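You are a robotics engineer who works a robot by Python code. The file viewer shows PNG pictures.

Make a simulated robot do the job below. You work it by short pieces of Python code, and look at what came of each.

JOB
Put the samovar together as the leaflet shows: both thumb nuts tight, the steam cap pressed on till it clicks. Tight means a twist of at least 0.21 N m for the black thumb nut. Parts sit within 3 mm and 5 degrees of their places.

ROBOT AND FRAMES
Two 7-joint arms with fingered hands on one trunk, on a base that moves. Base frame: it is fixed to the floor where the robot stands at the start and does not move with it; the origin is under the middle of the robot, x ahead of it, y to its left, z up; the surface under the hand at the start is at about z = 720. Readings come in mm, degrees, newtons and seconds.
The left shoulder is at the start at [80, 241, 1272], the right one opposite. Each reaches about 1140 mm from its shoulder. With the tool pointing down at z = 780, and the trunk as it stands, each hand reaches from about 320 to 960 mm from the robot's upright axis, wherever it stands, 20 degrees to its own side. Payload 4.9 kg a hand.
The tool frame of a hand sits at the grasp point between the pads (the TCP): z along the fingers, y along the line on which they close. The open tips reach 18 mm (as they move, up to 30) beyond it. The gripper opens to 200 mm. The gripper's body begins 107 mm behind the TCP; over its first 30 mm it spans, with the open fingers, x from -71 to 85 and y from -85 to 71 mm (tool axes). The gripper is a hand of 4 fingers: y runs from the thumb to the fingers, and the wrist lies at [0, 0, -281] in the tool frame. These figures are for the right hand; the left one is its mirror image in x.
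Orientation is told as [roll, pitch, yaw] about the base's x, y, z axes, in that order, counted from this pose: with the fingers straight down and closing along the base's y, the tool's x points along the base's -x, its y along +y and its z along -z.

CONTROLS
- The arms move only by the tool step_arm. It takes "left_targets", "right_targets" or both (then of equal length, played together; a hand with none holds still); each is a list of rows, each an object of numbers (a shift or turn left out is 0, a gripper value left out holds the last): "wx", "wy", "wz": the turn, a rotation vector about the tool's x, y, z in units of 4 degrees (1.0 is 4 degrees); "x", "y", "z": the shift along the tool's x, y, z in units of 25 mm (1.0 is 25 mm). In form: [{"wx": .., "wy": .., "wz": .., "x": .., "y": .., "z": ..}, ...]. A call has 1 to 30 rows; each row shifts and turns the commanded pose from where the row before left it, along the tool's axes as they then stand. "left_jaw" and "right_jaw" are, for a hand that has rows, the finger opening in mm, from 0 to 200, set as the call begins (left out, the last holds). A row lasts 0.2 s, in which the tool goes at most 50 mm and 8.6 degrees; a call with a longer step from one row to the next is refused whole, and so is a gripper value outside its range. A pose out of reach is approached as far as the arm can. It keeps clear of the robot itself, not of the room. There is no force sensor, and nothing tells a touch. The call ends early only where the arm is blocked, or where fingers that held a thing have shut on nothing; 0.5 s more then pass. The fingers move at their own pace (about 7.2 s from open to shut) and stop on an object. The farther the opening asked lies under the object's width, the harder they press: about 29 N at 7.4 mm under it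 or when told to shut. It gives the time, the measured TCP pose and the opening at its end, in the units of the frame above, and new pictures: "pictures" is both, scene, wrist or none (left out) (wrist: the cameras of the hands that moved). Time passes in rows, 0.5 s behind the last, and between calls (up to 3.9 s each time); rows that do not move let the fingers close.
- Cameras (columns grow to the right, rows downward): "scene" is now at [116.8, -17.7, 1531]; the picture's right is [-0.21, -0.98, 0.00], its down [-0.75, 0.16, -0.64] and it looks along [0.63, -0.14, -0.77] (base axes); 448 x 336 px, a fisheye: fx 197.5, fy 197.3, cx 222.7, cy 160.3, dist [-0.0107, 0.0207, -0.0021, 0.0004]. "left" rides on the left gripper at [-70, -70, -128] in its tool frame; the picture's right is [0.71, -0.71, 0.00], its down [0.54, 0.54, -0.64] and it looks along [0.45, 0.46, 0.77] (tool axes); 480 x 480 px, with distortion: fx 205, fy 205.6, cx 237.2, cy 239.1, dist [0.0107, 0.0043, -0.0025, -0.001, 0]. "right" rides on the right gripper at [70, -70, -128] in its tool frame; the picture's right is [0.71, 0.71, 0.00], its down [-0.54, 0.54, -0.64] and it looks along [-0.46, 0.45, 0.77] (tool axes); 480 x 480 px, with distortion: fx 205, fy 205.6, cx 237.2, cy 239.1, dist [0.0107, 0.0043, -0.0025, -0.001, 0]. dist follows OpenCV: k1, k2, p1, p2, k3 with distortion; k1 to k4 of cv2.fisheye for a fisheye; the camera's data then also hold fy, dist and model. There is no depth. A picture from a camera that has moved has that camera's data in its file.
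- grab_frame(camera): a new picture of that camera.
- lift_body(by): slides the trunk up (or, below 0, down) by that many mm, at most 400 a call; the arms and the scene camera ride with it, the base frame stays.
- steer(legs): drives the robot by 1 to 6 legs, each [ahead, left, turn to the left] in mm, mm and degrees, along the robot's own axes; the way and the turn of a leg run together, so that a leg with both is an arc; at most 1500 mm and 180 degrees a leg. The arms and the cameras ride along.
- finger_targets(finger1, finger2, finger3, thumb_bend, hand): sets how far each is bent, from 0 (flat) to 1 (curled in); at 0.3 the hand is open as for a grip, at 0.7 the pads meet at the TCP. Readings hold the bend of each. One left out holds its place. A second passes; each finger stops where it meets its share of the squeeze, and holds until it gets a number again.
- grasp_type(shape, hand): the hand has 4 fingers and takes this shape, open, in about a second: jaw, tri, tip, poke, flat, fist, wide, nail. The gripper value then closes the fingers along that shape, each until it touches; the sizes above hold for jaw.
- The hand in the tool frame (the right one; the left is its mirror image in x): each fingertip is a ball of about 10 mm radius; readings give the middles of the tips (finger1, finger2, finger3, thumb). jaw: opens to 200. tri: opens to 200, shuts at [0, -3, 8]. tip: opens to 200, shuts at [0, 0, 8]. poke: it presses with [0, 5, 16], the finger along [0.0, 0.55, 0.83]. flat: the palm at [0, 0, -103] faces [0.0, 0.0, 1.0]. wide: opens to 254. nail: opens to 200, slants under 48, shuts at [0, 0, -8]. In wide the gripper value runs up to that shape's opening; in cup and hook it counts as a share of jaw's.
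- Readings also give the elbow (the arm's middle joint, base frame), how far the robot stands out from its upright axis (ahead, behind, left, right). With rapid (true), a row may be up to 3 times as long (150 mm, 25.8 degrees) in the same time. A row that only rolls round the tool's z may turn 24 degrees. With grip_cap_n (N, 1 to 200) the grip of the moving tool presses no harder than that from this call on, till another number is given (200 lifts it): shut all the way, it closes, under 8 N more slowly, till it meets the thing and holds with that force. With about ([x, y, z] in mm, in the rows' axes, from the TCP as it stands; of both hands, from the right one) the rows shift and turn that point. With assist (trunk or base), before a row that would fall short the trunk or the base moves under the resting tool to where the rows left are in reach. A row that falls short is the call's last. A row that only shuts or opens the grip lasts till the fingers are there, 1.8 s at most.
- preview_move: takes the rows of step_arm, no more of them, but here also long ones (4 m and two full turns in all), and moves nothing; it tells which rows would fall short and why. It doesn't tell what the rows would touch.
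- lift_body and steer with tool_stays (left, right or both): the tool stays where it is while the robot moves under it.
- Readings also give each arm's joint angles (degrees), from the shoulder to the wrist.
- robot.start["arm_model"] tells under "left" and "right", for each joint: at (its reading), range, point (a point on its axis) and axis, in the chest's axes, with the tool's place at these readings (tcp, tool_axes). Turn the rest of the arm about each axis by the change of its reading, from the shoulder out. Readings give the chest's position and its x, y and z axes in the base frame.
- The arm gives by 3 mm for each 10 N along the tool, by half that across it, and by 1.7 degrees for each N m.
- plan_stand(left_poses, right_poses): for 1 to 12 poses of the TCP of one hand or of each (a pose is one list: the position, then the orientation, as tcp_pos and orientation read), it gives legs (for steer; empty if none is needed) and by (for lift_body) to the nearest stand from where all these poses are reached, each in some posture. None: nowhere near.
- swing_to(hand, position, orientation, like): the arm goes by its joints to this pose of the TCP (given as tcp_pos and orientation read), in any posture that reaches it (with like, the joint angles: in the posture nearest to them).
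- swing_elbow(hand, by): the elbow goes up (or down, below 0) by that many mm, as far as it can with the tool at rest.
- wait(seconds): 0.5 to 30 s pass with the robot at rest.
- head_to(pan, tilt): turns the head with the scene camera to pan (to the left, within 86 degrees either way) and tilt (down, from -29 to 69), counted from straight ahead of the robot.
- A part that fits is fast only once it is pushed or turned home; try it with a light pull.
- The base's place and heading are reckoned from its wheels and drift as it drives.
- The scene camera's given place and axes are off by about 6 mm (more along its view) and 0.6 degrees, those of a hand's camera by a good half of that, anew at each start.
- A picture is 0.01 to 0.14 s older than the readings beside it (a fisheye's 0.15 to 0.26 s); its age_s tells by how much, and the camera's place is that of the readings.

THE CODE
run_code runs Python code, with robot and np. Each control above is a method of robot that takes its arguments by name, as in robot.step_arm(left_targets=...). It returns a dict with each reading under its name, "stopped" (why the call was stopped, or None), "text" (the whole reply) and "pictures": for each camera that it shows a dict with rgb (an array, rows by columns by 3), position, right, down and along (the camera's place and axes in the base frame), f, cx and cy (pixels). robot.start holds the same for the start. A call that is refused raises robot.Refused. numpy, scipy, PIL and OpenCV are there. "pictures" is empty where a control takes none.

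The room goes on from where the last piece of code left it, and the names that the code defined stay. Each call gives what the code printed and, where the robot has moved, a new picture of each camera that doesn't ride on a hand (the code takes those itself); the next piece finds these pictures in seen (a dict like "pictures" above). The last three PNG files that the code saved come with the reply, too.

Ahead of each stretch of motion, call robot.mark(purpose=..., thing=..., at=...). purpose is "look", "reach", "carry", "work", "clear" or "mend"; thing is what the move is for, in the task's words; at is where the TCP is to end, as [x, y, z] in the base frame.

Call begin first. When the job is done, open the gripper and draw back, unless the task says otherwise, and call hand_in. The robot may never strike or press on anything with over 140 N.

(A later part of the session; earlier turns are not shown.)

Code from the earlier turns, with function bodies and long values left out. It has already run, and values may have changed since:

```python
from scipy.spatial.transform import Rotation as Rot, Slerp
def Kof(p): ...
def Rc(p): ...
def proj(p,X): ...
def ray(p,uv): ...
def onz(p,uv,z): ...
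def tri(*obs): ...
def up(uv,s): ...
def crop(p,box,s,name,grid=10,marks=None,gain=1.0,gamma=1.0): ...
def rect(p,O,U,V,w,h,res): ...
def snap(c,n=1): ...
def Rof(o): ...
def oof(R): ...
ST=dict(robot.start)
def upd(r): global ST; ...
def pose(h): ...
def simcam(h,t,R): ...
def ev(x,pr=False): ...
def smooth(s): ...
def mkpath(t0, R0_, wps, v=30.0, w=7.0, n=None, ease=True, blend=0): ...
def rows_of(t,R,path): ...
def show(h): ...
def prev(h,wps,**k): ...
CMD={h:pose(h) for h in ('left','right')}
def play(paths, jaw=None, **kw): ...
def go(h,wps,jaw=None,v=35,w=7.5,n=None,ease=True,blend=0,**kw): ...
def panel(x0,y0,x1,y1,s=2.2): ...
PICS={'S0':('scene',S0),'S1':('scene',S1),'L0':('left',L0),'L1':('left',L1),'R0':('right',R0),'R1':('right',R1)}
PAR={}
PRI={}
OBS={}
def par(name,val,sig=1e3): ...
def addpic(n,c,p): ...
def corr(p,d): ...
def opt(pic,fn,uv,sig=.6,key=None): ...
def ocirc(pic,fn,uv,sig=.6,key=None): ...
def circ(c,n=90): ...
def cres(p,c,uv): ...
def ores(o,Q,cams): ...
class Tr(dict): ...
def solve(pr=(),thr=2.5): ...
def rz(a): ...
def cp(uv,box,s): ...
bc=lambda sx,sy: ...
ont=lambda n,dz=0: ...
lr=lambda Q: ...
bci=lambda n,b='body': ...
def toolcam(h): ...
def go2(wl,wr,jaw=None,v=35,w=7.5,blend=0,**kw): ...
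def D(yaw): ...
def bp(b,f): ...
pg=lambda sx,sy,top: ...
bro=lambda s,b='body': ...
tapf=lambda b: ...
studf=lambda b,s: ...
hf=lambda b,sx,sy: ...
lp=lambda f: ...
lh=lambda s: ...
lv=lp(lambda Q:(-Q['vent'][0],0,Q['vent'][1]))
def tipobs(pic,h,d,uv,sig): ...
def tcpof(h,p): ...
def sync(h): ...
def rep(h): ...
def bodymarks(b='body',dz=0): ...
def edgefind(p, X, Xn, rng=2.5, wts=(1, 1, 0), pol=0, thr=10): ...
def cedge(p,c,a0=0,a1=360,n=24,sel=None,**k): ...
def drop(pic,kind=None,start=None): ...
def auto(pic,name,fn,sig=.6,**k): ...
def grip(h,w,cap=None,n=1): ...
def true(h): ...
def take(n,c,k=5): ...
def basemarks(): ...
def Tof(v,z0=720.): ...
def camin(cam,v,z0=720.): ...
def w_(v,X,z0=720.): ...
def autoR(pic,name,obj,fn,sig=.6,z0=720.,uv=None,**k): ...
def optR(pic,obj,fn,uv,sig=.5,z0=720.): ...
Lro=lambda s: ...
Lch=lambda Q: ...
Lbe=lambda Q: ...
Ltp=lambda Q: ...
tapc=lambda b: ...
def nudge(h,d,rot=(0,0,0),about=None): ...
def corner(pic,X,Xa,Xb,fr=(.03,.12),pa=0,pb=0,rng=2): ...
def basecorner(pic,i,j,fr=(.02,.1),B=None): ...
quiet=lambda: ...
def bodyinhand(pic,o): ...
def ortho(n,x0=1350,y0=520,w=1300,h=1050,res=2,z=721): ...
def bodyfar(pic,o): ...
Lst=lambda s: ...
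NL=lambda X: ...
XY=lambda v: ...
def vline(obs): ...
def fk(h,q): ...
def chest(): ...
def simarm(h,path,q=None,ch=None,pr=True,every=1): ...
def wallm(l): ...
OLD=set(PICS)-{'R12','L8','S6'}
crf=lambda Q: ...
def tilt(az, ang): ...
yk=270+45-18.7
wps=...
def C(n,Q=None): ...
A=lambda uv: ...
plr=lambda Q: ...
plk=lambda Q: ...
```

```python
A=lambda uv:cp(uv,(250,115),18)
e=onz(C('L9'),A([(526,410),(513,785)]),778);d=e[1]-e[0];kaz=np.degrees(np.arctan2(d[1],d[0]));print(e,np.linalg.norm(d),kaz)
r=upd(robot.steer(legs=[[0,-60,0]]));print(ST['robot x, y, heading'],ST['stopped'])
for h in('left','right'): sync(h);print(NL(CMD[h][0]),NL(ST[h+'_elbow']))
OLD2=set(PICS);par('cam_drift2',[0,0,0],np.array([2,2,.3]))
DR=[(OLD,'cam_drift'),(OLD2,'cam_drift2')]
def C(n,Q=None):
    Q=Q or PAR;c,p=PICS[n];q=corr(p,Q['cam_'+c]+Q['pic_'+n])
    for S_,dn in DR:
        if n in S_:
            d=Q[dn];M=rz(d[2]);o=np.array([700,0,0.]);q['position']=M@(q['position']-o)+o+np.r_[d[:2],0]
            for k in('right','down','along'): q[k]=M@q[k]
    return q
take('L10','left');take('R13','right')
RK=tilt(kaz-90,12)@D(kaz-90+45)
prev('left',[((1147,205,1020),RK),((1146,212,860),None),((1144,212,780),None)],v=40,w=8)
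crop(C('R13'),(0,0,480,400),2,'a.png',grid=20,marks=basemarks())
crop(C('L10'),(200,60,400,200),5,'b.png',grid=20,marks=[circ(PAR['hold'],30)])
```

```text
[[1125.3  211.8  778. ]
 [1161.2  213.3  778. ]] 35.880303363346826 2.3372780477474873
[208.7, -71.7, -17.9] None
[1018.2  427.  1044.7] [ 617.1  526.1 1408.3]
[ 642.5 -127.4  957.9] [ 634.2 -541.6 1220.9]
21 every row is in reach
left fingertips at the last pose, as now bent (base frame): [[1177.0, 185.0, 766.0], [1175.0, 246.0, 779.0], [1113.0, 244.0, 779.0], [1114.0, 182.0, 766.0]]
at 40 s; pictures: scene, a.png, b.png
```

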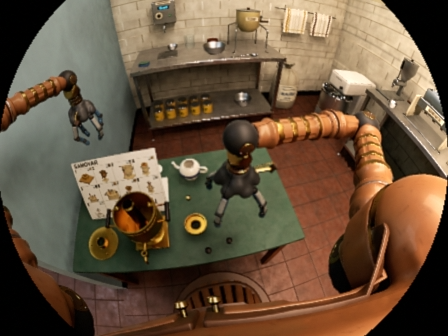

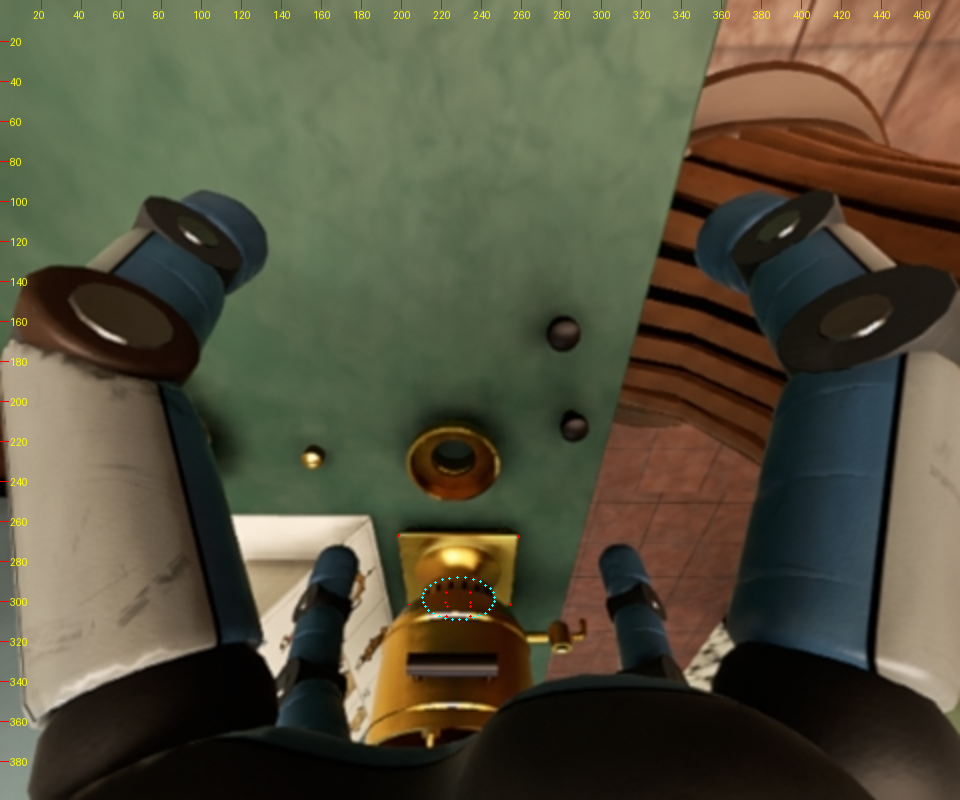

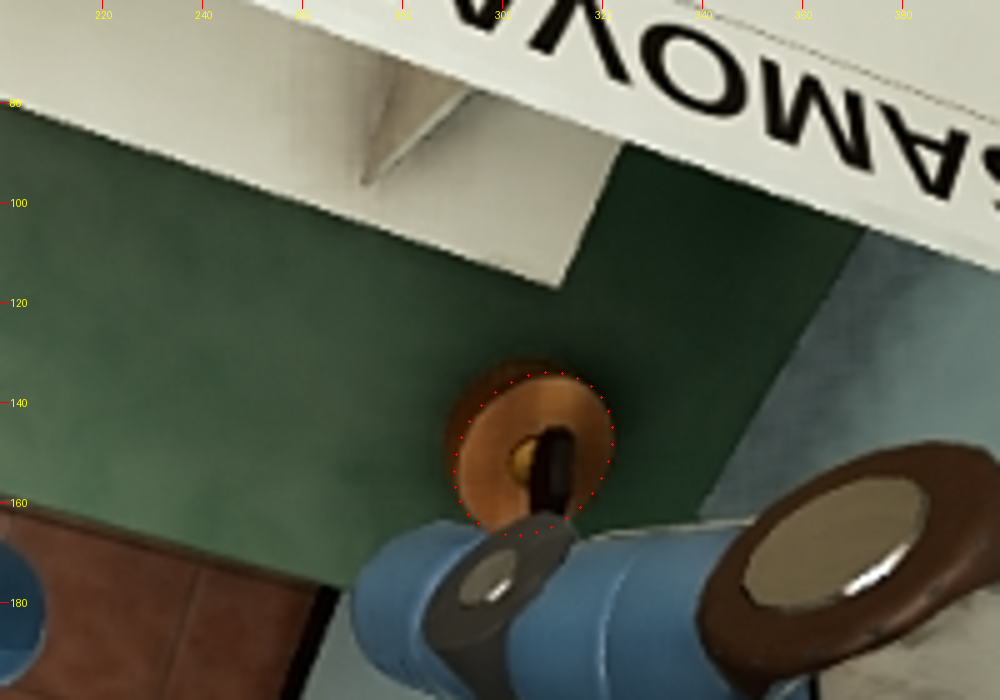

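```python
robot.mark(purpose='reach',thing='tap key',at=[1144,212,783])
r=go('left',[((1150,195,1025),RK),((1149,198,990),None)],w=8,jaw=50,blend=1);print(NL(ST['left_elbow']),ST['stands out'])
if ST['stands out'][2]<660:
    r=go('left',[((1145,205,860),None)],v=25);print(NL(ST['left_elbow']),ST['stands out']);rep('left')
take('L11','left')
crop(C('L11'),(140,100,340,280),7,'b.png',grid=10,marks=[circ(PAR['hold'],30)],gamma=.7)
```

```text
left t 44.3 pos [1149.1, 199.0, 988.2] ori [8.3, 8.6, -42.0] w 50.5 q [42.8, 105.7, -121.6, 59.9, 110.0, -78.4, 75.9] elb [772.9, 284.3, 1375.8] stop None
   err [ 0.1  1.  -1.8] [-0.1  0.3  0.1]
[ 640.9  517.1 1375.8] [896.0, 300.0, 621.0, 619.0]
left t 46.3 pos [1146.9, 205.9, 858.5] ori [8.3, 8.6, -42.0] w 50.5 q [41.6, 95.5, -124.3, 56.6, 104.3, -71.5, 77.1] elb [784.3, 280.6, 1291.3] stop None
   err [ 1.9  0.9 -1.5] [-0.1  0.3  0.1]
[ 652.9  517.2 1291.3] [892.0, 300.0, 626.0, 619.0]
   cam-tcp left [1146.9  205.4  859.4] [8.32, 8.69, -42.04] err [ 1.9  0.4 -0.6] [-0.01, 0.32, 0.03]
   tips [[-33.3, 0.4, 7.8], [-0.1, 33.8, 8.5], [34.3, -0.4, 8.1], [-0.2, -36.0, 8.9]] [0.6, 0.6, 0.6, 0.6]
at 46 s; pictures: scene, b.png
```

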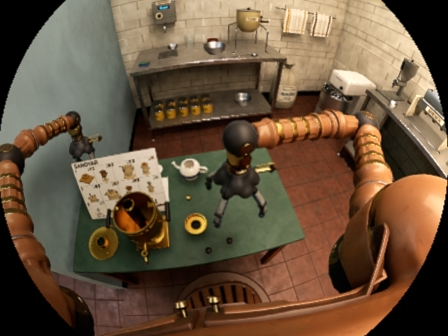

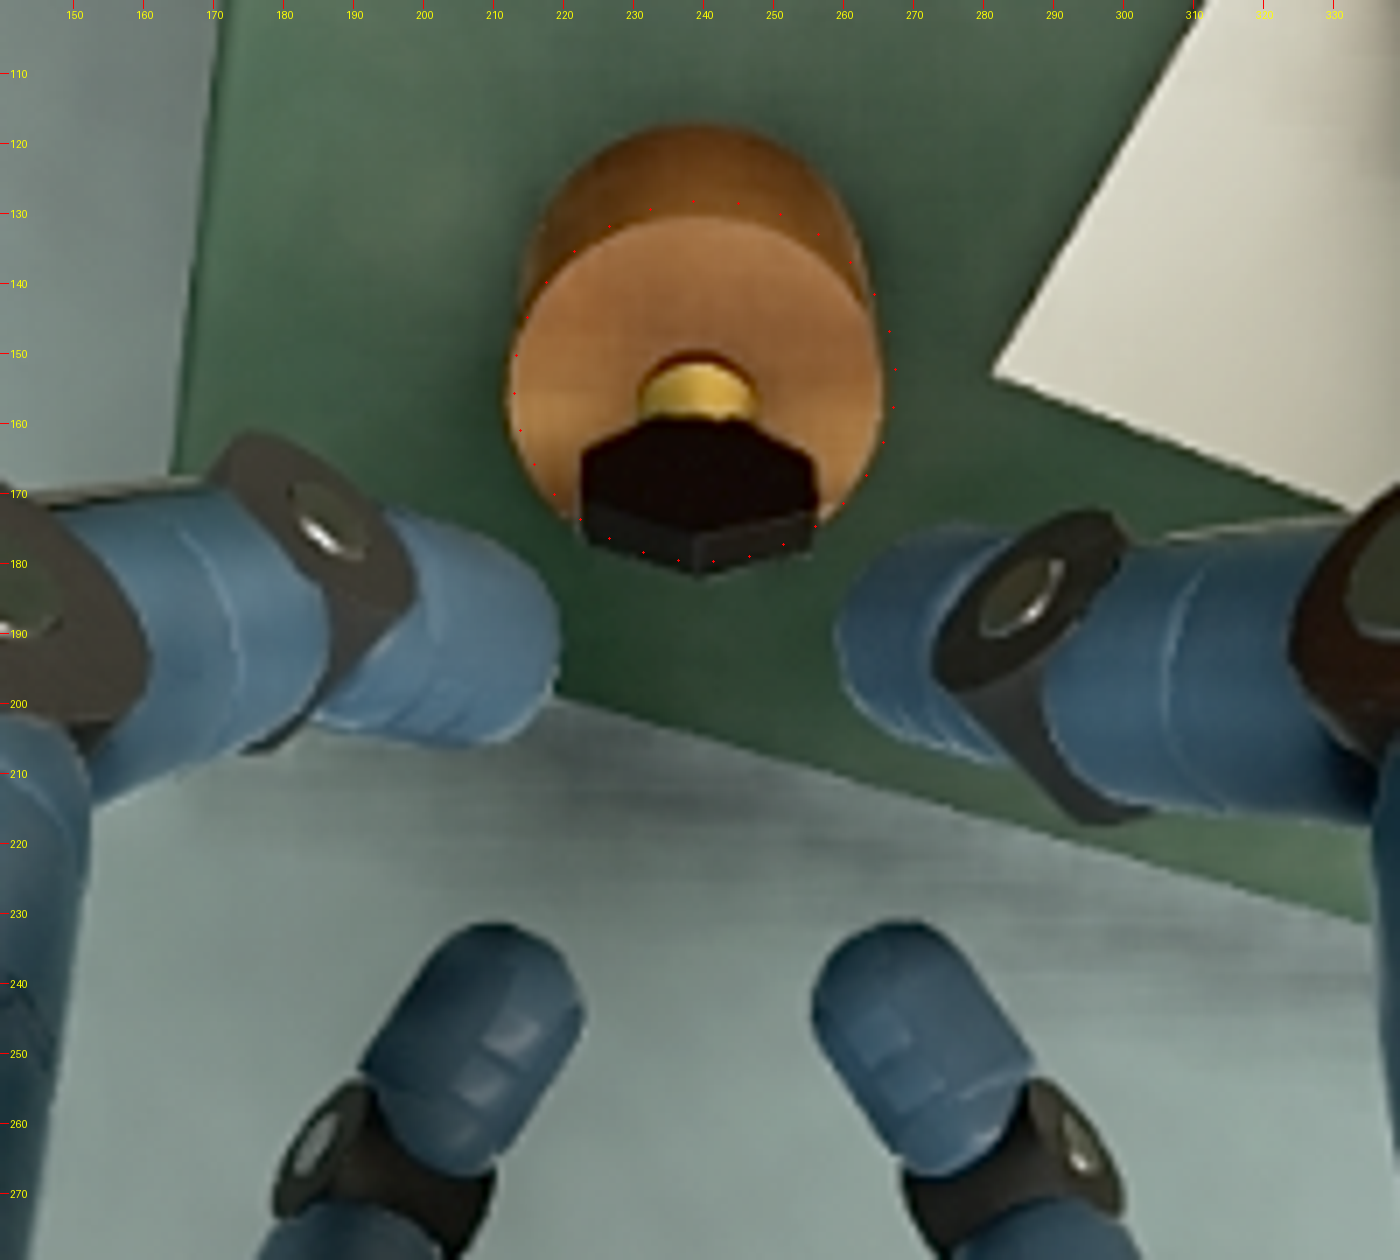

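```python
A=lambda uv:cp(uv,(140,100),7)
ocirc('L11',lambda Q:Q['hold'],A([(695,214),(560,268),(507,390),(560,515),(885,390),(835,270),(835,512)]),.5)
ocirc('L11',lambda Q:np.r_[Q['hold'][:2],Q['zt'],Q['hold'][3]],A([(695,120),(570,175),(822,175),(630,132),(760,132)]),.5)
opt('L11',ont('lfootL',2),A((990,376)));opt('L10',ont('lfootL',2),cp((559,289),(200,60),5))
par('keyd',[2.3,16.5,4,765,783,792])
kp=lambda sx,sy,iz:(lambda Q:np.r_[Q['hold'][:2],0]+rz(Q['keyd'][0])@np.array([sx*Q['keyd'][1],sy*Q['keyd'][2],Q['keyd'][iz]]))
for f,uv in [((1,-1,3),(582,458)),((-1,-1,3),(814,458)),((1,-1,4),(580,507)),((-1,-1,4),(819,507)),((0,-1,5),(699,537)),((0,1,5),(699,577)),((1,1,4),(587,546)),((-1,1,4),(812,546))]: opt('L11',kp(*f),A(uv),.5)
A=lambda uv:cp(uv,(250,115),18)
opt('L9',kp(1,0,4),A((513,788)),.5);opt('L9',kp(0,0,5),A((527,640)),.7)
opt('R13','nutA',up((573.5,425.5),2),.7);opt('R13','nutB',up((563.5,333.5),2),.7);opt('R13',ont('lBR',2),up((368,515),2),.8)
solve(['cam_drift2','hold','keyd','zt'])
```

```text
rms 0.51
cam_drift2 [1.31, 0.61, -0.0] +- [0.82, 0.97, 0.13]
hold [1144.75, 213.08, 750.91, 30.31] +- [0.59, 0.82, 1.22, 0.27]
keyd [2.16, 17.25, 3.38, 769.75, 782.02, 789.34] +- [0.78, 0.24, 0.24, 1.32, 1.14, 1.19]
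zt [720.31] +- [1.01]
at 46 s; pictures: none, as the robot has not moved
```

```python
def goc(h,wps,**k):
    # path from the measured pose (takes out the standing error)
    sync(h);return go(h,wps,**k)
kc=np.r_[PAR['hold'][:2],776];RK=tilt(2.2-90,12)@D(2.2-45)
r=goc('left',[(kc-8*RK[:,2]+[0,0,22],RK),(kc-8*RK[:,2],RK)],v=16,jaw=38,blend=.8);rep('left')
take('L12','left')
keym=lambda:[np.array([kp(i,j,k)(PAR) for i in(1,-1) for j in(1,-1) for k in(3,4)]+[kp(0,j,5)(PAR) for j in (1,-1)]),circ(PAR['hold'],30)]
crop(C('L12'),(170,150,310,280),9,'b.png',grid=10,marks=keym(),gamma=.7)
t,R=true('left');print('key in tool',R.T@(kc-t))
```

```text
left t 48.0 pos [1142.7, 211.7, 783.3] ori [8.9, 8.3, -42.2] w 38.5 q [41.4, 88.1, -122.8, 52.7, 98.0, -68.7, 77.3] elb [785.5, 279.0, 1237.5] stop None
   err [-2.1  0.3 -0.5] [ 0.2 -0.3 -0.1]
   cam-tcp left [1142.9  211.9  783.6] [8.87, 8.32, -42.13] err [-1.9  0.5 -0.2] [0.15, -0.31, -0.01]
   tips [[-28.4, -0.3, 8.1], [0.0, 28.3, 8.1], [28.6, 0.4, 7.4], [0.0, -28.4, 8.0]] [0.63, 0.63, 0.63, 0.62]
key in tool [-1.7  1.   7.7]
at 48 s; pictures: scene, b.png
```

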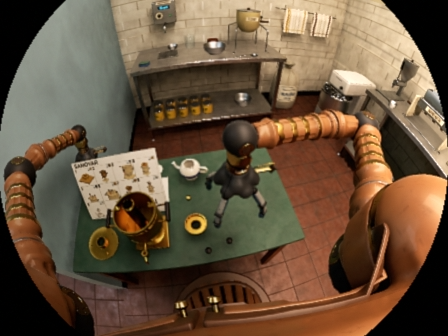

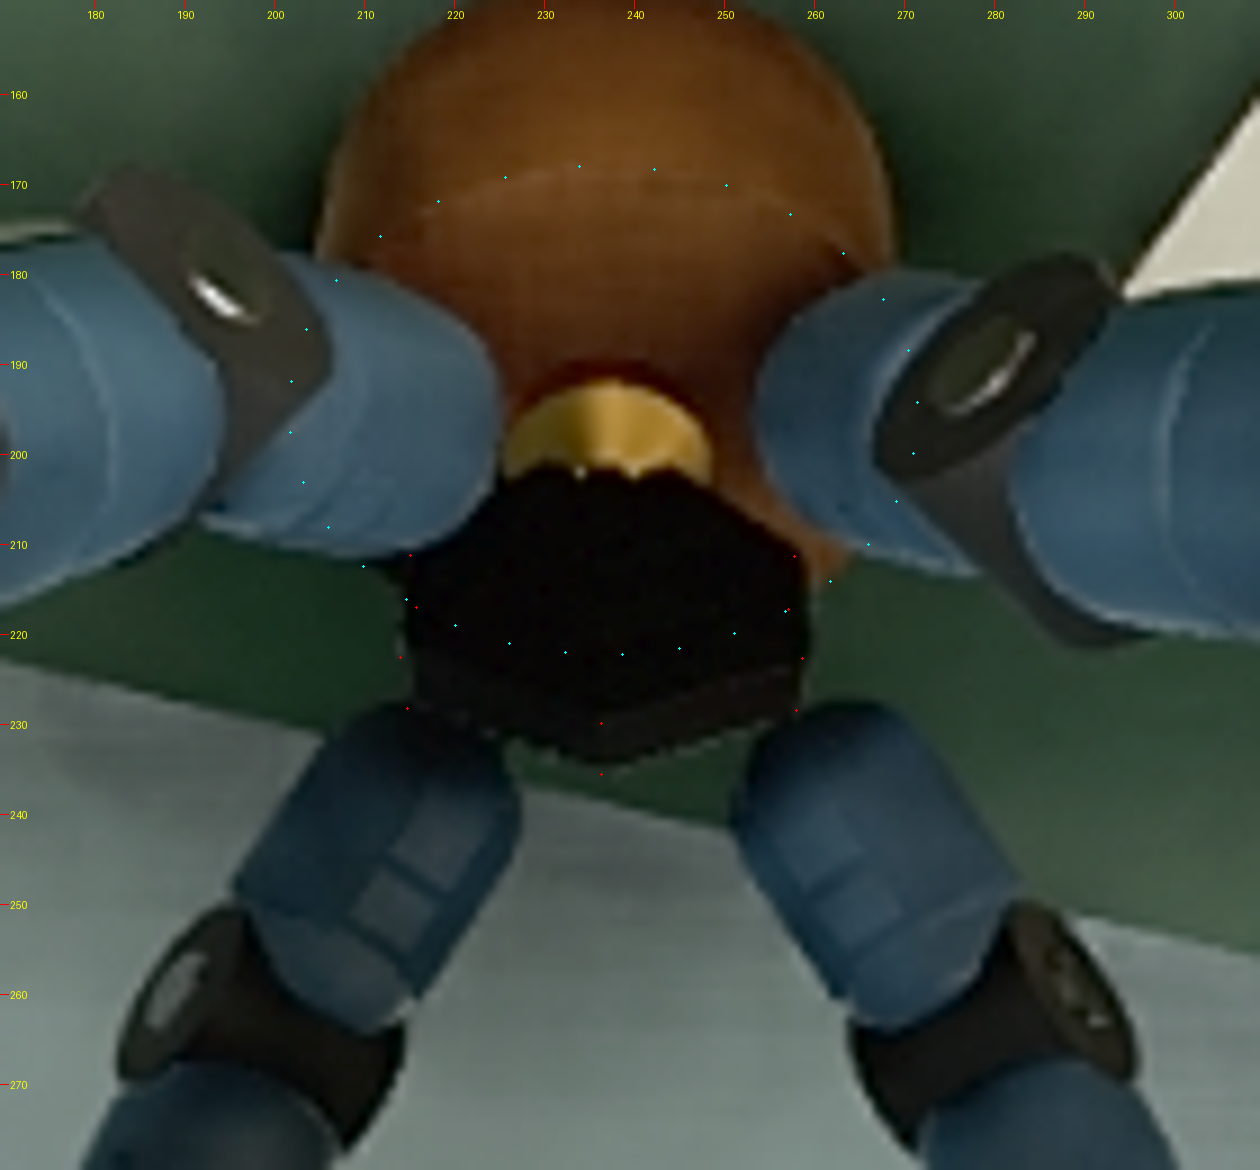

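```python
r=play({'left':[nudge('left',(1.7,0,0))]*5},jaw={'left':8},grip_cap_n=12);rep('left')
take('L13','left')
crop(C('L13'),(170,150,310,280),8,'b.png',grid=10,marks=keym(),gamma=.7)
```

```text
left t 49.5 pos [1144.7, 211.5, 783.1] ori [8.9, 8.3, -42.2] w 18.7 q [41.2, 87.9, -122.7, 52.3, 98.0, -68.8, 77.0] elb [782.0, 275.3, 1235.2] stop None
   err [-1.8  0.1 -0.7] [ 0.2 -0.3 -0.1]
   cam-tcp left [1144.4  212.1  783.2] [8.84, 8.26, -42.13] err [-2.1  0.7 -0.6] [0.09, -0.34, -0.0]
   tips [[-14.0, -2.9, 6.2], [2.1, 14.3, 5.3], [14.8, 1.9, 6.3], [-0.1, -15.1, 5.8]] [0.7, 0.69, 0.69, 0.66]
at 49 s; pictures: scene, b.png
```

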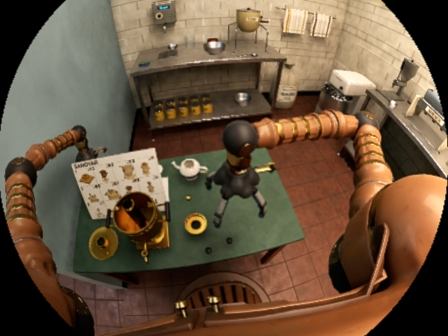

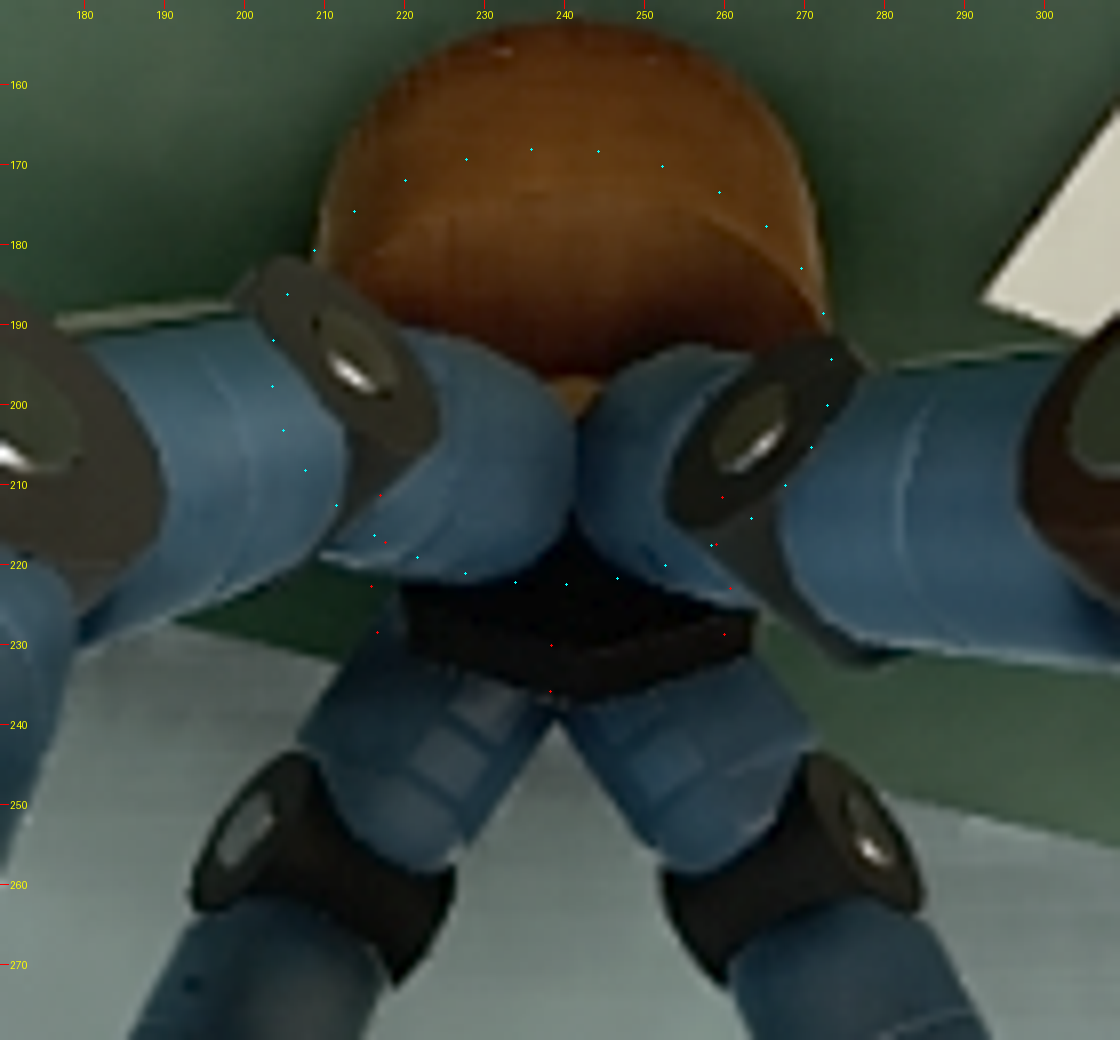

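```python
robot.mark(purpose='carry',thing='tap key',at=[585,41,877])
r=play({'left':[nudge('left',(0,0,dz)) for dz in (3,9,17,26,36,42)]});rep('left')
take('L14','left')
crop(C('L14'),(160,110,320,280),7,'b.png',grid=10,marks=keym(),gamma=.7)
```

```text
left t 51.2 pos [1145.7, 212.8, 825.3] ori [8.9, 8.3, -42.2] w 18.2 q [42.4, 91.7, -122.1, 55.5, 99.5, -70.7, 77.7] elb [781.9, 283.9, 1264.9] stop None
   err [-0.8  1.4 -0.5] [ 0.2 -0.3 -0.1]
   cam-tcp left [1145.9  212.   825.5] [8.9, 8.29, -42.12] err [-0.6  0.6 -0.3] [0.15, -0.35, -0.0]
   tips [[-14.8, -2.3, 6.6], [2.1, 14.3, 5.3], [14.8, 1.9, 6.3], [0.7, -16.0, 5.1]] [0.7, 0.69, 0.69, 0.66]
at 51 s; pictures: scene, b.png
```

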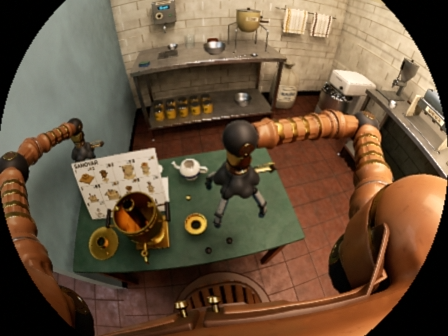

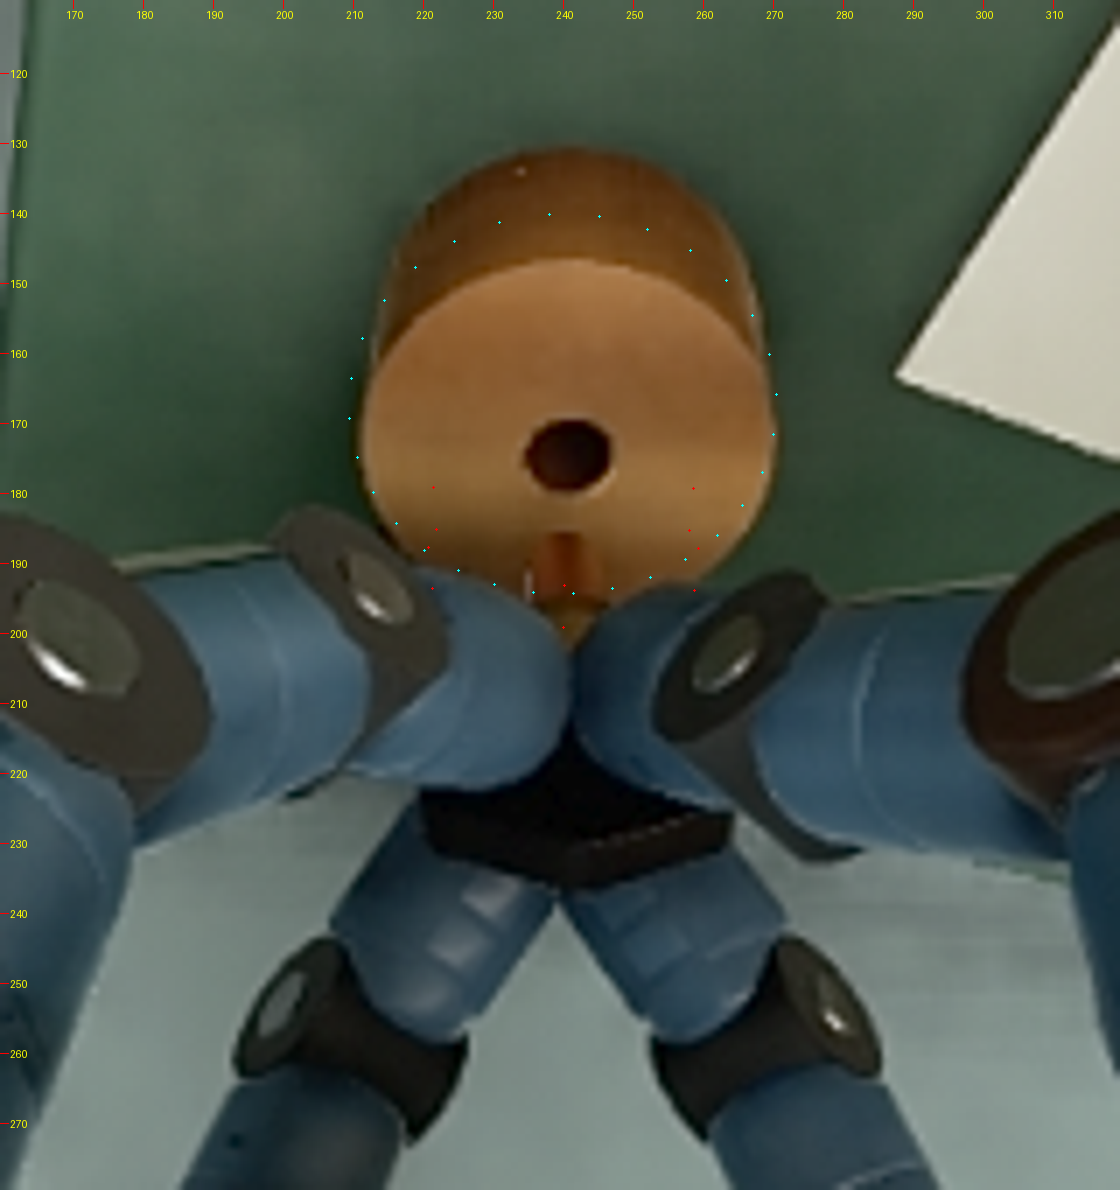

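```python
crop(L14,(0,100,480,400),3,'a.png',grid=20)
tcL=corr(toolcam('left'),PAR['cam_left']);tcR=corr(toolcam('right'),PAR['cam_right'])
def onplane(c,uv,ax,val):
    v=ray(c,uv);return c['position']+v*(val-c['position'][ax])/v[ax]
print('open',onplane(tcL,up((127,298),2),1,-12),onplane(tcL,up((175,198),2),1,-11))
print('70',onplane(tcL,up((365,517),3),1,-12),onplane(tcL,up((518,490),3),1,-11))
print('70 thumb',onplane(tcL,up((1103,505),3),0,-13),onplane(tcL,up((897,524),3),0,-12))
print(ST['trunk travel left (down, up)'],ST['chest position'])
```

```text
open [-92.3 -12.  -58.6] [-105.6  -11.   -18.4]
70 [-77.1 -12.  -50.2] [-63.9 -11.  -12.8]
70 thumb [-13.  -79.5 -52.5] [-12.  -57.7 -19.4]
[-291.0, 549.0] [216.5, -71.8, 1273.1]
at 51 s; pictures: a.png
```

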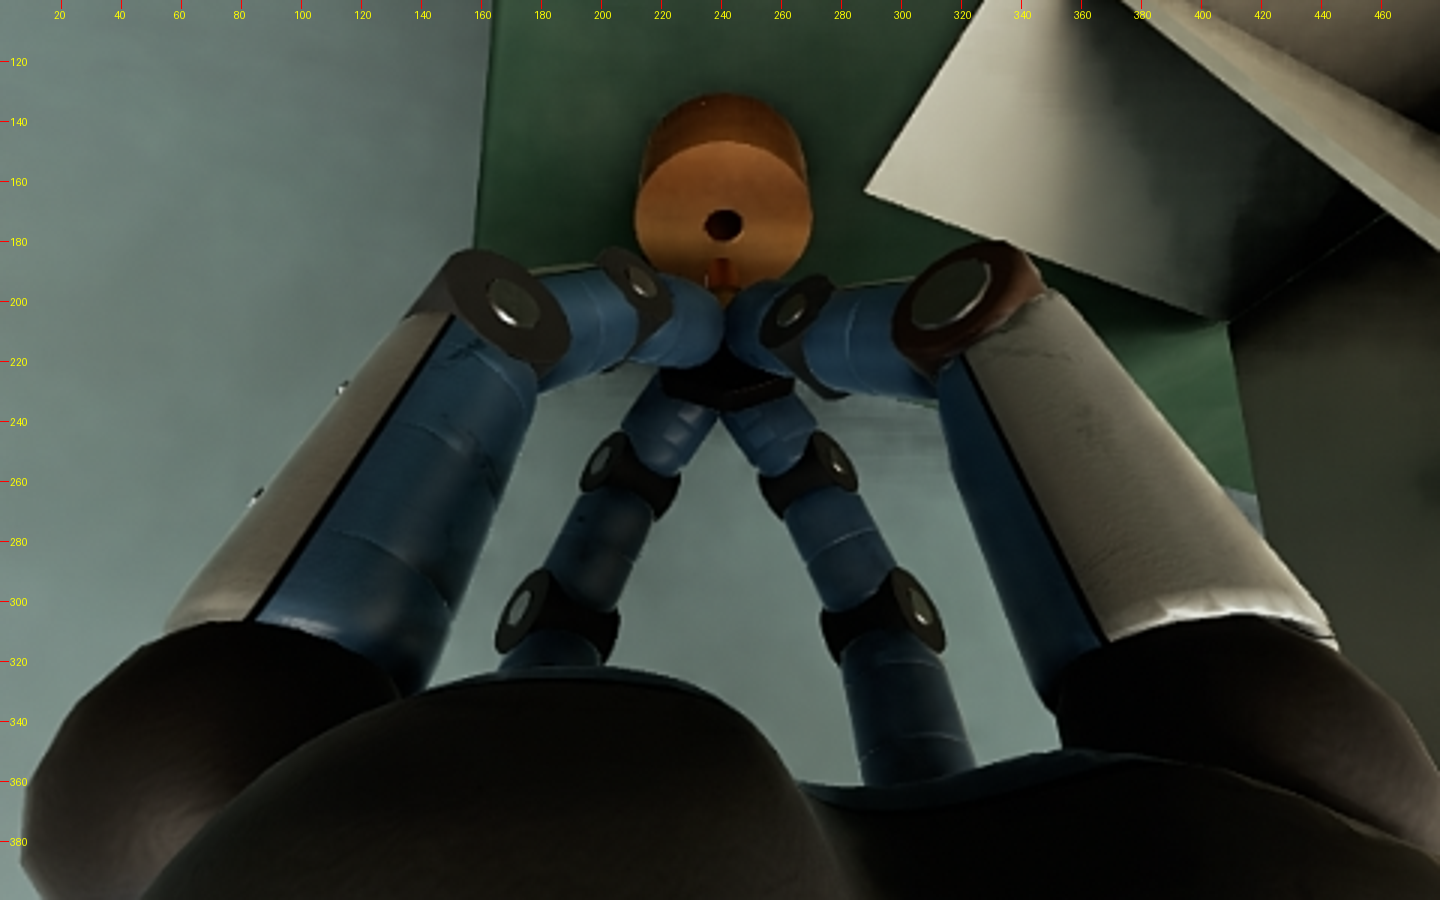

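```python
pip=[onplane(tcL,up((557,617),3),0,1),onplane(tcL,up((882,615),3),1,1)];print(pip,onplane(tcL,up((513,303),3),1,-14),onplane(tcL,up((630,477),3),0,1.5))
print('pip dia',np.linalg.norm(pip[0]-tcL['position'])*np.arccos(ray(tcL,up((497,617),3))@ray(tcL,up((620,617),3))))
tapW=w_(PAR['b4'],Ltp(PAR)[:3]);byaw=PAR['b4'][5];print('tap',tapW,byaw,'rim',w_(PAR['b4'],[0,0,PAR['brim'][0]]))
for th in (0,5,8,10,12,15):
    R=tilt(byaw+180,th)@D(byaw+180+45);t=tapW+[0,0,25]-8*R[:,2]
    o=[]
    for X,rad in (((0,50,-45),13),((0,53,-70),12),((0,55,-85),12),((0,55,-110),17)):
        W=t+R@np.array(X);o.append((round(np.linalg.norm(W[:2]-PAR['b4'][:2])-rad,1),round(W[2])))
    print(th,o)
RT=tilt(byaw+180,8)@D(byaw+180+45)
wps=[((1149,196,1075),None),(XY((850,430,1085)),RT),(XY((600,300,1075)),RT),(XY((525,225,1000)),RT),(tapW+[0,0,35],RT)]
prev('left',wps,v=60,w=12)
print(robot.plan_stand(left_poses=[list(tapW+[0,0,z])+list(oof(RT)) for z in(30,100)])['text'])
```

```text
[array([  1. , 132.4, 188.8]), array([152.6,   1. , 215.1])] [-88.9 -14.   64.7] [  1.5  89.3 337.2]
pip dia 70.21382699941576
tap [585.2  42.1 845. ] -19.026705597521463 rim [700.3   2.4 954.7]
0 [(np.float64(80.4), 923), (np.float64(80.2), 948), (np.float64(79.5), 963), (np.float64(74.5), 988)]
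5 [(np.float64(84.8), 926), (np.float64(86.6), 951), (np.float64(87.1), 966), (np.float64(84.1), 991)]
8 [(np.float64(87.5), 927), (np.float64(90.6), 952), (np.float64(91.7), 967), (np.float64(90.0), 992)]
10 [(np.float64(89.4), 928), (np.float64(93.3), 953), (np.float64(94.9), 968), (np.float64(94.0), 993)]
12 [(np.float64(91.4), 929), (np.float64(96.0), 954), (np.float64(98.1), 969), (np.float64(98.0), 993)]
15 [(np.float64(94.3), 930), (np.float64(100.2), 955), (np.float64(103.0), 970), (np.float64(104.1), 994)]
25 left hand would fall short: row 20, 21, 22, 23, 24, 25 (row 20: joint 4 at its end (1 is at the shoulder); short by 57.0 mm and 0.0 degrees; the last pose is in reach with the trunk moved by 150.0 mm; with assist the robot looks for a place from which the rows are in reach)
left fingertips at the last pose, as now bent (base frame): [[573.0, 37.0, 874.0], [594.0, 30.0, 877.0], [600.0, 46.0, 878.0], [579.0, 56.0, 874.0]]
legs: [[-150.0, 0.0, 0.0]]
by: 0.0
at 51 s; pictures: scene
```

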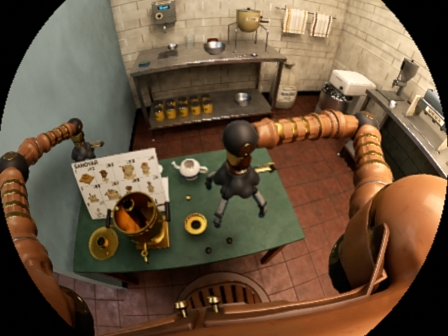

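```python
A=lambda uv:cp(uv,(0,100),3)
pip=[onplane(tcL,A((557,617)),0,1),onplane(tcL,A((882,615)),1,1)];print(pip,onplane(tcL,A((513,303)),1,-14),onplane(tcL,A((630,477)),0,1.5))
print('pip dia',np.linalg.norm(pip[0]-tcL['position'])*np.arccos(ray(tcL,A((497,617)))@ray(tcL,A((620,617)))))
r=go('left',[((1149,195,990),None),(XY((1018,500,1075)),tilt(250,10)@D(-62))],v=35,blend=1.5);print(NL(ST['left_elbow']),ST['stands out'])
r=upd(robot.steer(legs=[[-150,0,0]]));print(ST['robot x, y, heading'],ST['stopped'])
DR.append((set(PICS),'cam_drift3'));par('cam_drift3',[0,0,0],np.array([3,3,.4]))
for h in('left','right'): sync(h);print(NL(CMD[h][0]),NL(ST[h+'_elbow']))
wl=[(XY((640,420,1060)),tilt(byaw+180,6)@D(byaw+240)),(XY((520,270,990)),RT),(tapW+[0,0,85]+XY((-12,0,0)),RT)]
o=simarm('left',mkpath(*CMD['left'],wl,blend=2),every=2)
prev('left',wl+[(tapW+[0,0,30],RT)],blend=2)
prev('right',[((506,-276,900),D(26))])
```

```text
[array([  1. ,  57.4, -42.9]), array([ 59.5,   1. , -41.5])] [-56.6 -14.  -49. ] [ 1.5 35.3 -9.5]
pip dia 29.56510269395436
left t 53.6 pos [1125.0, 146.9, 1075.8] ori [7.8, 6.7, -61.7] w 17.3 q [47.6, 111.3, -111.0, 71.7, 107.1, -80.7, 65.1] elb [744.7, 307.4, 1419.2] stop None
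   err [ 0.4 -0.3  0.8] [ 0.2 -0.3 -0.2]
[ 606.8  529.9 1419.2] [874.0, 300.0, 617.0, 619.0]
[73.0, -28.6, -17.9] None
[ 873.7  497.2 1075.1] [ 465.4  527.  1424.6]
[ 497.6 -127.   957.8] [ 487.  -540.2 1224.2]
[ 866.6  494.8 1074.6] q [  48.  111. -111.   73.  107.  -80.   63.] elbow nl [ 463.  533. 1420.] err 0.0
[ 831.   483.1 1072.3] q [  53.  113. -109.   83.  106.  -77.   57.] elbow nl [ 431.  558. 1433.] err 0.0
[ 790.4  469.6 1069.7] q [  59.  114. -106.   93.  105.  -74.   48.] elbow nl [ 395.  581. 1443.] err 0.0
[ 749.7  456.2 1067.1] q [  65.  114. -103.  102.  104.  -72.   39.] elbow nl [ 361.  600. 1449.] err 0.0
[ 709.1  442.8 1064.4] q [  70.  114. -100.  110.  103.  -70.   29.] elbow nl [ 328.  617. 1449.] err 0.0
[ 668.7  428.3 1061.2] q [ 75. 113. -98. 117. 103. -69.  18.] elbow nl [ 297.  632. 1446.] err 0.0
[ 630.9  403.1 1051.6] q [ 78. 113. -96. 124. 102. -68.  12.] elbow nl [ 279.  640. 1442.] err 0.0
[ 596.2  365.2 1034.4] q [ 77. 113. -97. 131.  98. -66.  16.] elbow nl [ 280.  639. 1444.] err 0.0
[ 562.5  323.1 1014.8] q [ 75. 113. -98. 139.  93. -64.  22.] elbow nl [ 296.  634. 1442.] err 0.0
[535.4 282.5 990.7] q [  70.  112. -101.  144.   86.  -64.   29.] elbow nl [ 328.  625. 1432.] err 0.0
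[525.1 245.6 955.6] q [  63.  108. -106.  146.   79.  -65.   38.] elbow nl [ 378.  609. 1404.] err 0.0
[528.8 227.5 930. ] q [  59.  105. -110.  144.   74.  -66.   42.] elbow nl [ 408.  597. 1379.] err 0.0
25 every row is in reach
left fingertips at the last pose, as now bent (base frame): [[572.0, 40.0, 867.0], [593.0, 31.0, 870.0], [600.0, 49.0, 870.0], [579.0, 58.0, 867.0]]
6 every row is in reach
right fingertips at the last pose, as now bent (base frame): [[412.0, -322.0, 892.0], [460.0, -184.0, 891.0], [598.0, -231.0, 892.0], [550.0, -369.0, 891.0]]
at 56 s; pictures: scene
```

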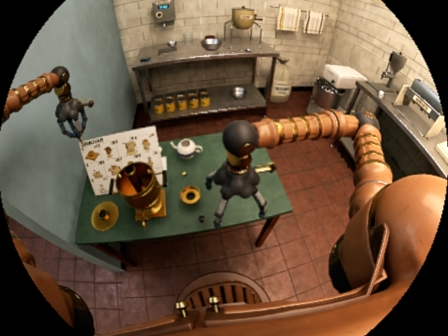

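```python
r=go2(wl[:2]+[(tapW+[0,0,80]+XY((-9,0,0)),RT)],[((513,-181,965),D(26))],blend=2,v=30);rep('left')
take('L15','left');take('R14','right');take('S7','scene')
def sammarks(o='b4'):
    Q=PAR;v=Q[o]
    return [w_(v,circ(Lro(1)(Q))),w_(v,circ(Ltp(Q),20)),w_(v,[Lst(1)(Q),Lst(-1)(Q)])]
crop(C('L15'),(170,130,310,260),8,'a.png',grid=10,marks=sammarks(),gamma=.7)
crop(C('R14'),(195,265,275,345),14,'b.png',grid=5,marks=sammarks(),gamma=.8)
crop(C('R14'),(0,0,480,400),2,'c.png',grid=20,marks=basemarks())
```

```text
left t 61.1 pos [576.7, 45.6, 925.7] ori [5.8, 5.7, -153.8] w 18.9 q [61.5, 98.5, -106.2, 144.8, 73.0, -72.7, 39.9] elb [572.0, 457.0, 1327.4] stop None
   err [0.  0.6 0.7] [-0.1 -0.1 -0.1]
right t 61.1 pos [510.9, -181.2, 966.4] ori [0.1, 0.0, 26.2] w 187.6 q [29.9, 83.5, -89.9, 129.2, 84.9, -94.1, -35.3] elb [399.3, -580.5, 1221.6] stop None
   err [-2.1 -0.2  1.4] [0.1 0.  0.2]
   cam-tcp left [577.1  46.  925.6] [5.8, 5.66, -153.82] err [0.4 1.  0.6] [-0.11, -0.06, -0.08]
   tips [[-14.6, -2.2, 6.0], [1.9, 15.4, 5.8], [14.8, 1.9, 6.3], [1.0, -14.9, 6.1]] [0.69, 0.69, 0.69, 0.66]
at 61 s; pictures: scene, a.png, b.png, c.png
```

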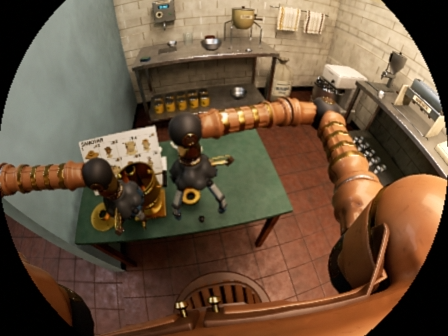

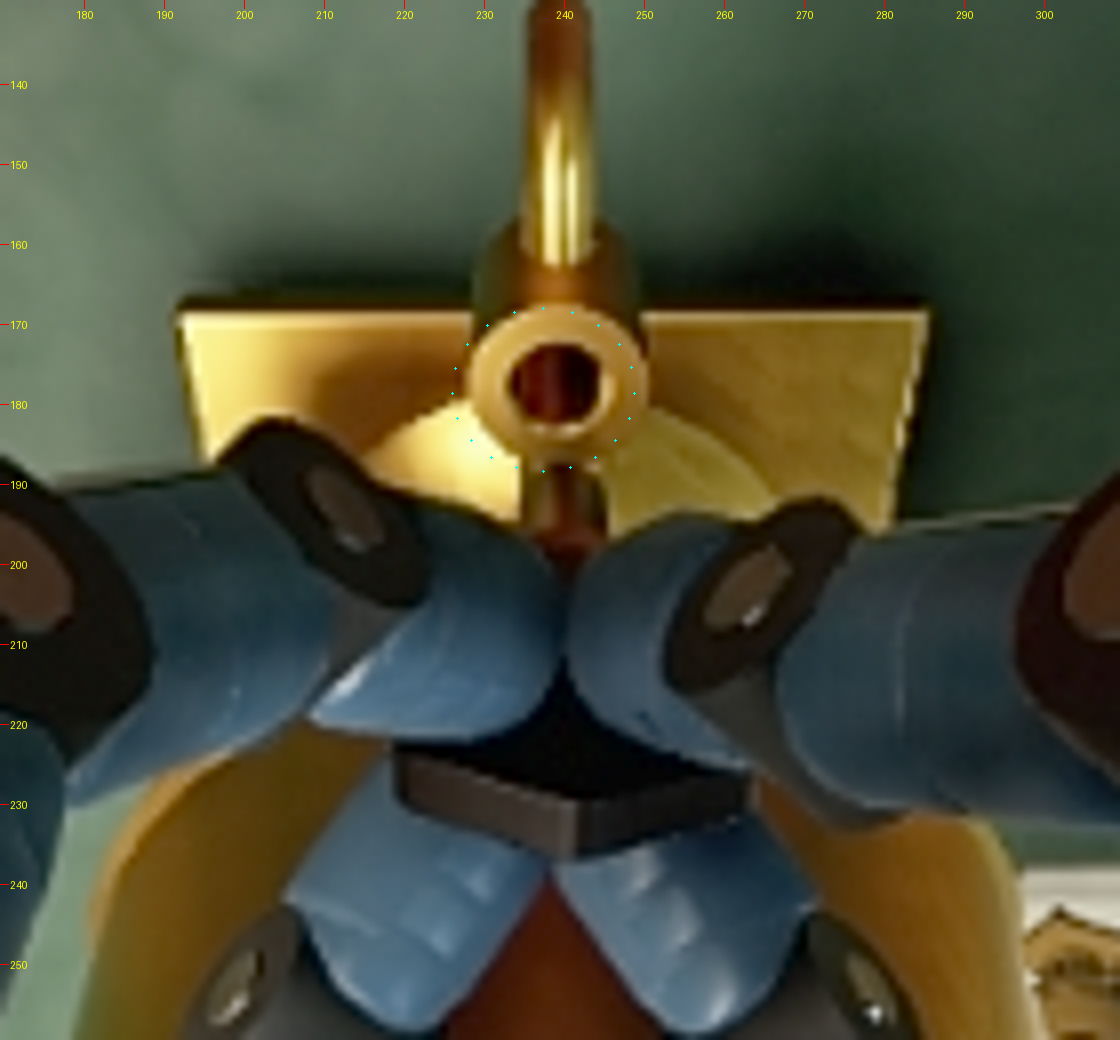

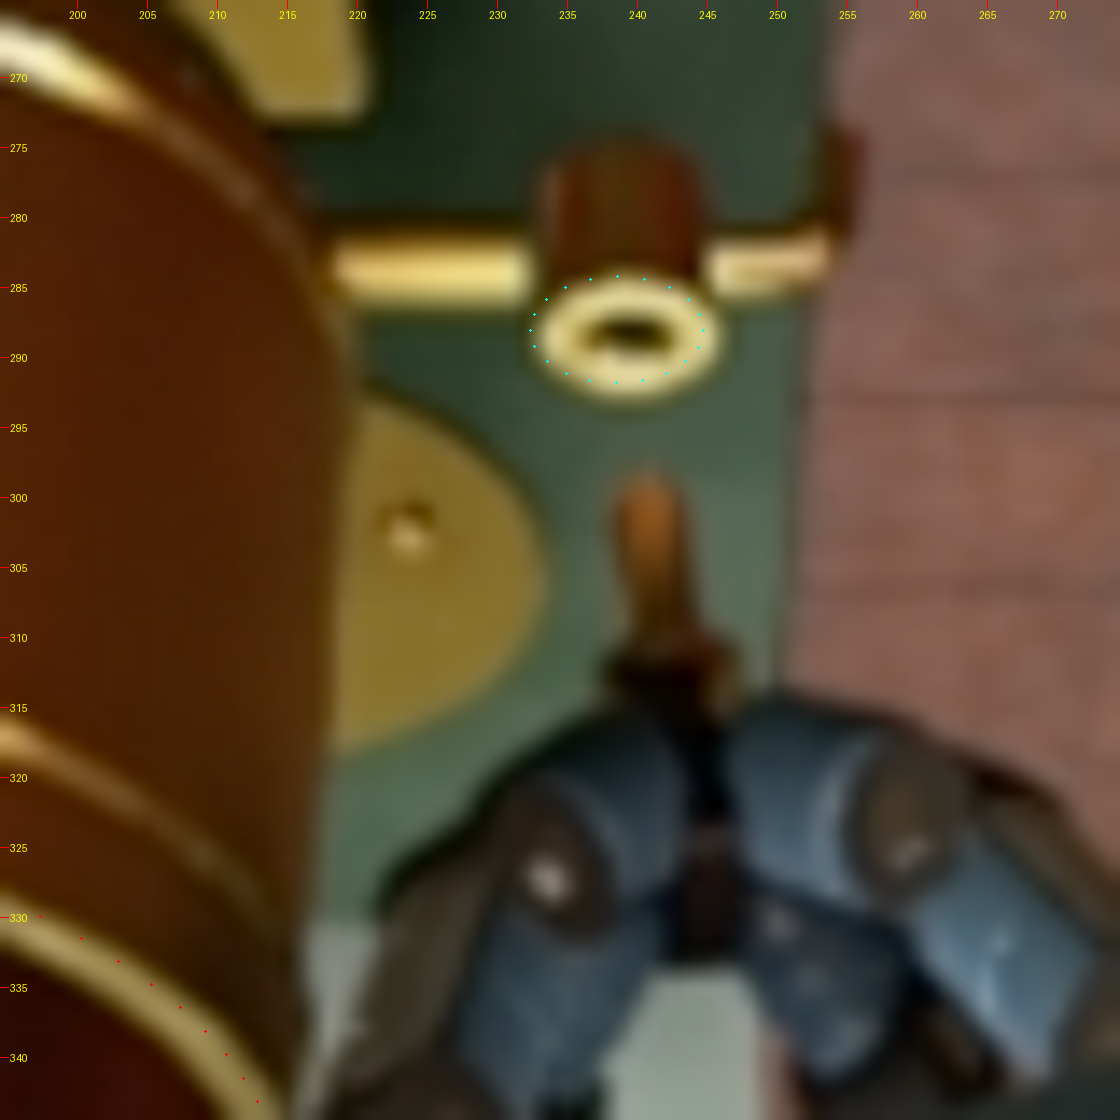

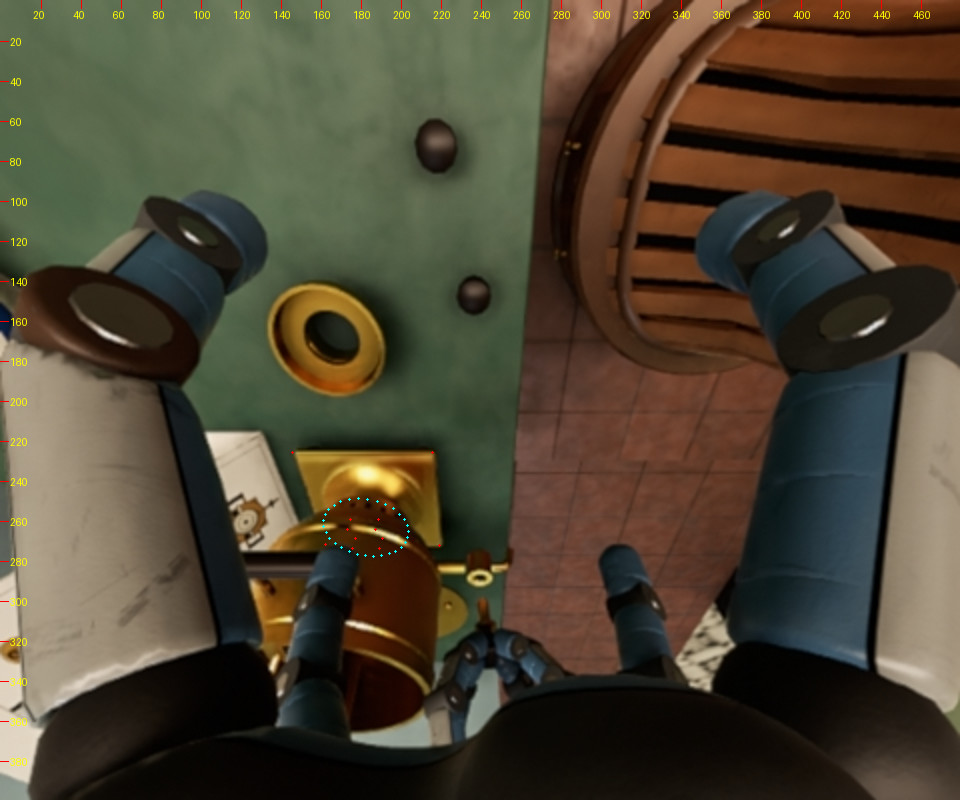

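```python
AL=lambda uv:cp(uv,(170,130),8);AR=lambda uv:cp(uv,(195,265),14)
optR('L15','b4',lambda Q:Ltp(Q)[:3],AL((557,386)),.4);optR('R14','b4',lambda Q:Ltp(Q)[:3],AR((626,338)),.4)
opt('L15',bc(-1,-1),AL((180,311)),.4);opt('L15',bc(-1,1),AL((929,311)),.4);opt('R14',bc(-1,1),AR((362,124)),.5)
opt('R14',ont('lBR',2),up((262,432),2),.8);opt('R14','nutA',up((474.5,295),2),.7);opt('R14','nutB',up((437,146),2),.7)
opt('R14',lv,AR((410,538)),.7)
solve(['cam_drift3','b4','btap','nutA','nutB','vent'])
sock,e=tri((C('L15'),AL((557,386))),(C('R14'),AR((626,338))));print(sock,e,w_(PAR['b4'],Ltp(PAR)[:3]))
ktip,e=tri((C('L15'),AL((565,487))),(C('R14'),AR((647,491))));print(ktip,e)
ktop,e=tri((C('L15'),AL((574,828))),(C('R14'),AR((722,950))));print(ktop,e)
t,R=tcpof('left',corr(L15,PAR['pic_L15']));ktipT=R.T@(ktip-t);print('in tool',ktipT,R.T@(ktop-t),'tip-sock nl',NL(ktip-sock),NL(ktop-ktip))
```

```text
rms 0.51
cam_drift3 [-0.85, 2.19, 0.03] +- [1.01, 1.15, 0.2]
b4 [699.58, 4.71, 781.38, -0.0, 0.0, -18.98] +- [0.81, 0.78, 0.55, 0.02, 0.02, 0.23]
btap [121.73, 783.74] +- [0.41, 1.13]
nutA [513.9, -178.38, 740.01] +- [0.94, 1.09, 2.4]
nutB [507.3, -273.53, 740.66] +- [0.99, 0.84, 2.77]
vent [58.29, 729.18] +- [0.85, 2.1]
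[584.7  44.1 844.9] [0.1 0.1] [584.5  44.3 845.1]
[582.8  45.3 869.8] [0.5 0.5]
[575.8  47.7 932.7] [1.4 1.4]
in tool [-0.5 -2.6 56.1] [ 0.5 -1.4 -7.3] tip-sock nl [-2.2  0.6 24.8] [-7.4 -0.  63. ]
at 61 s; pictures: none, as the robot has not moved
```

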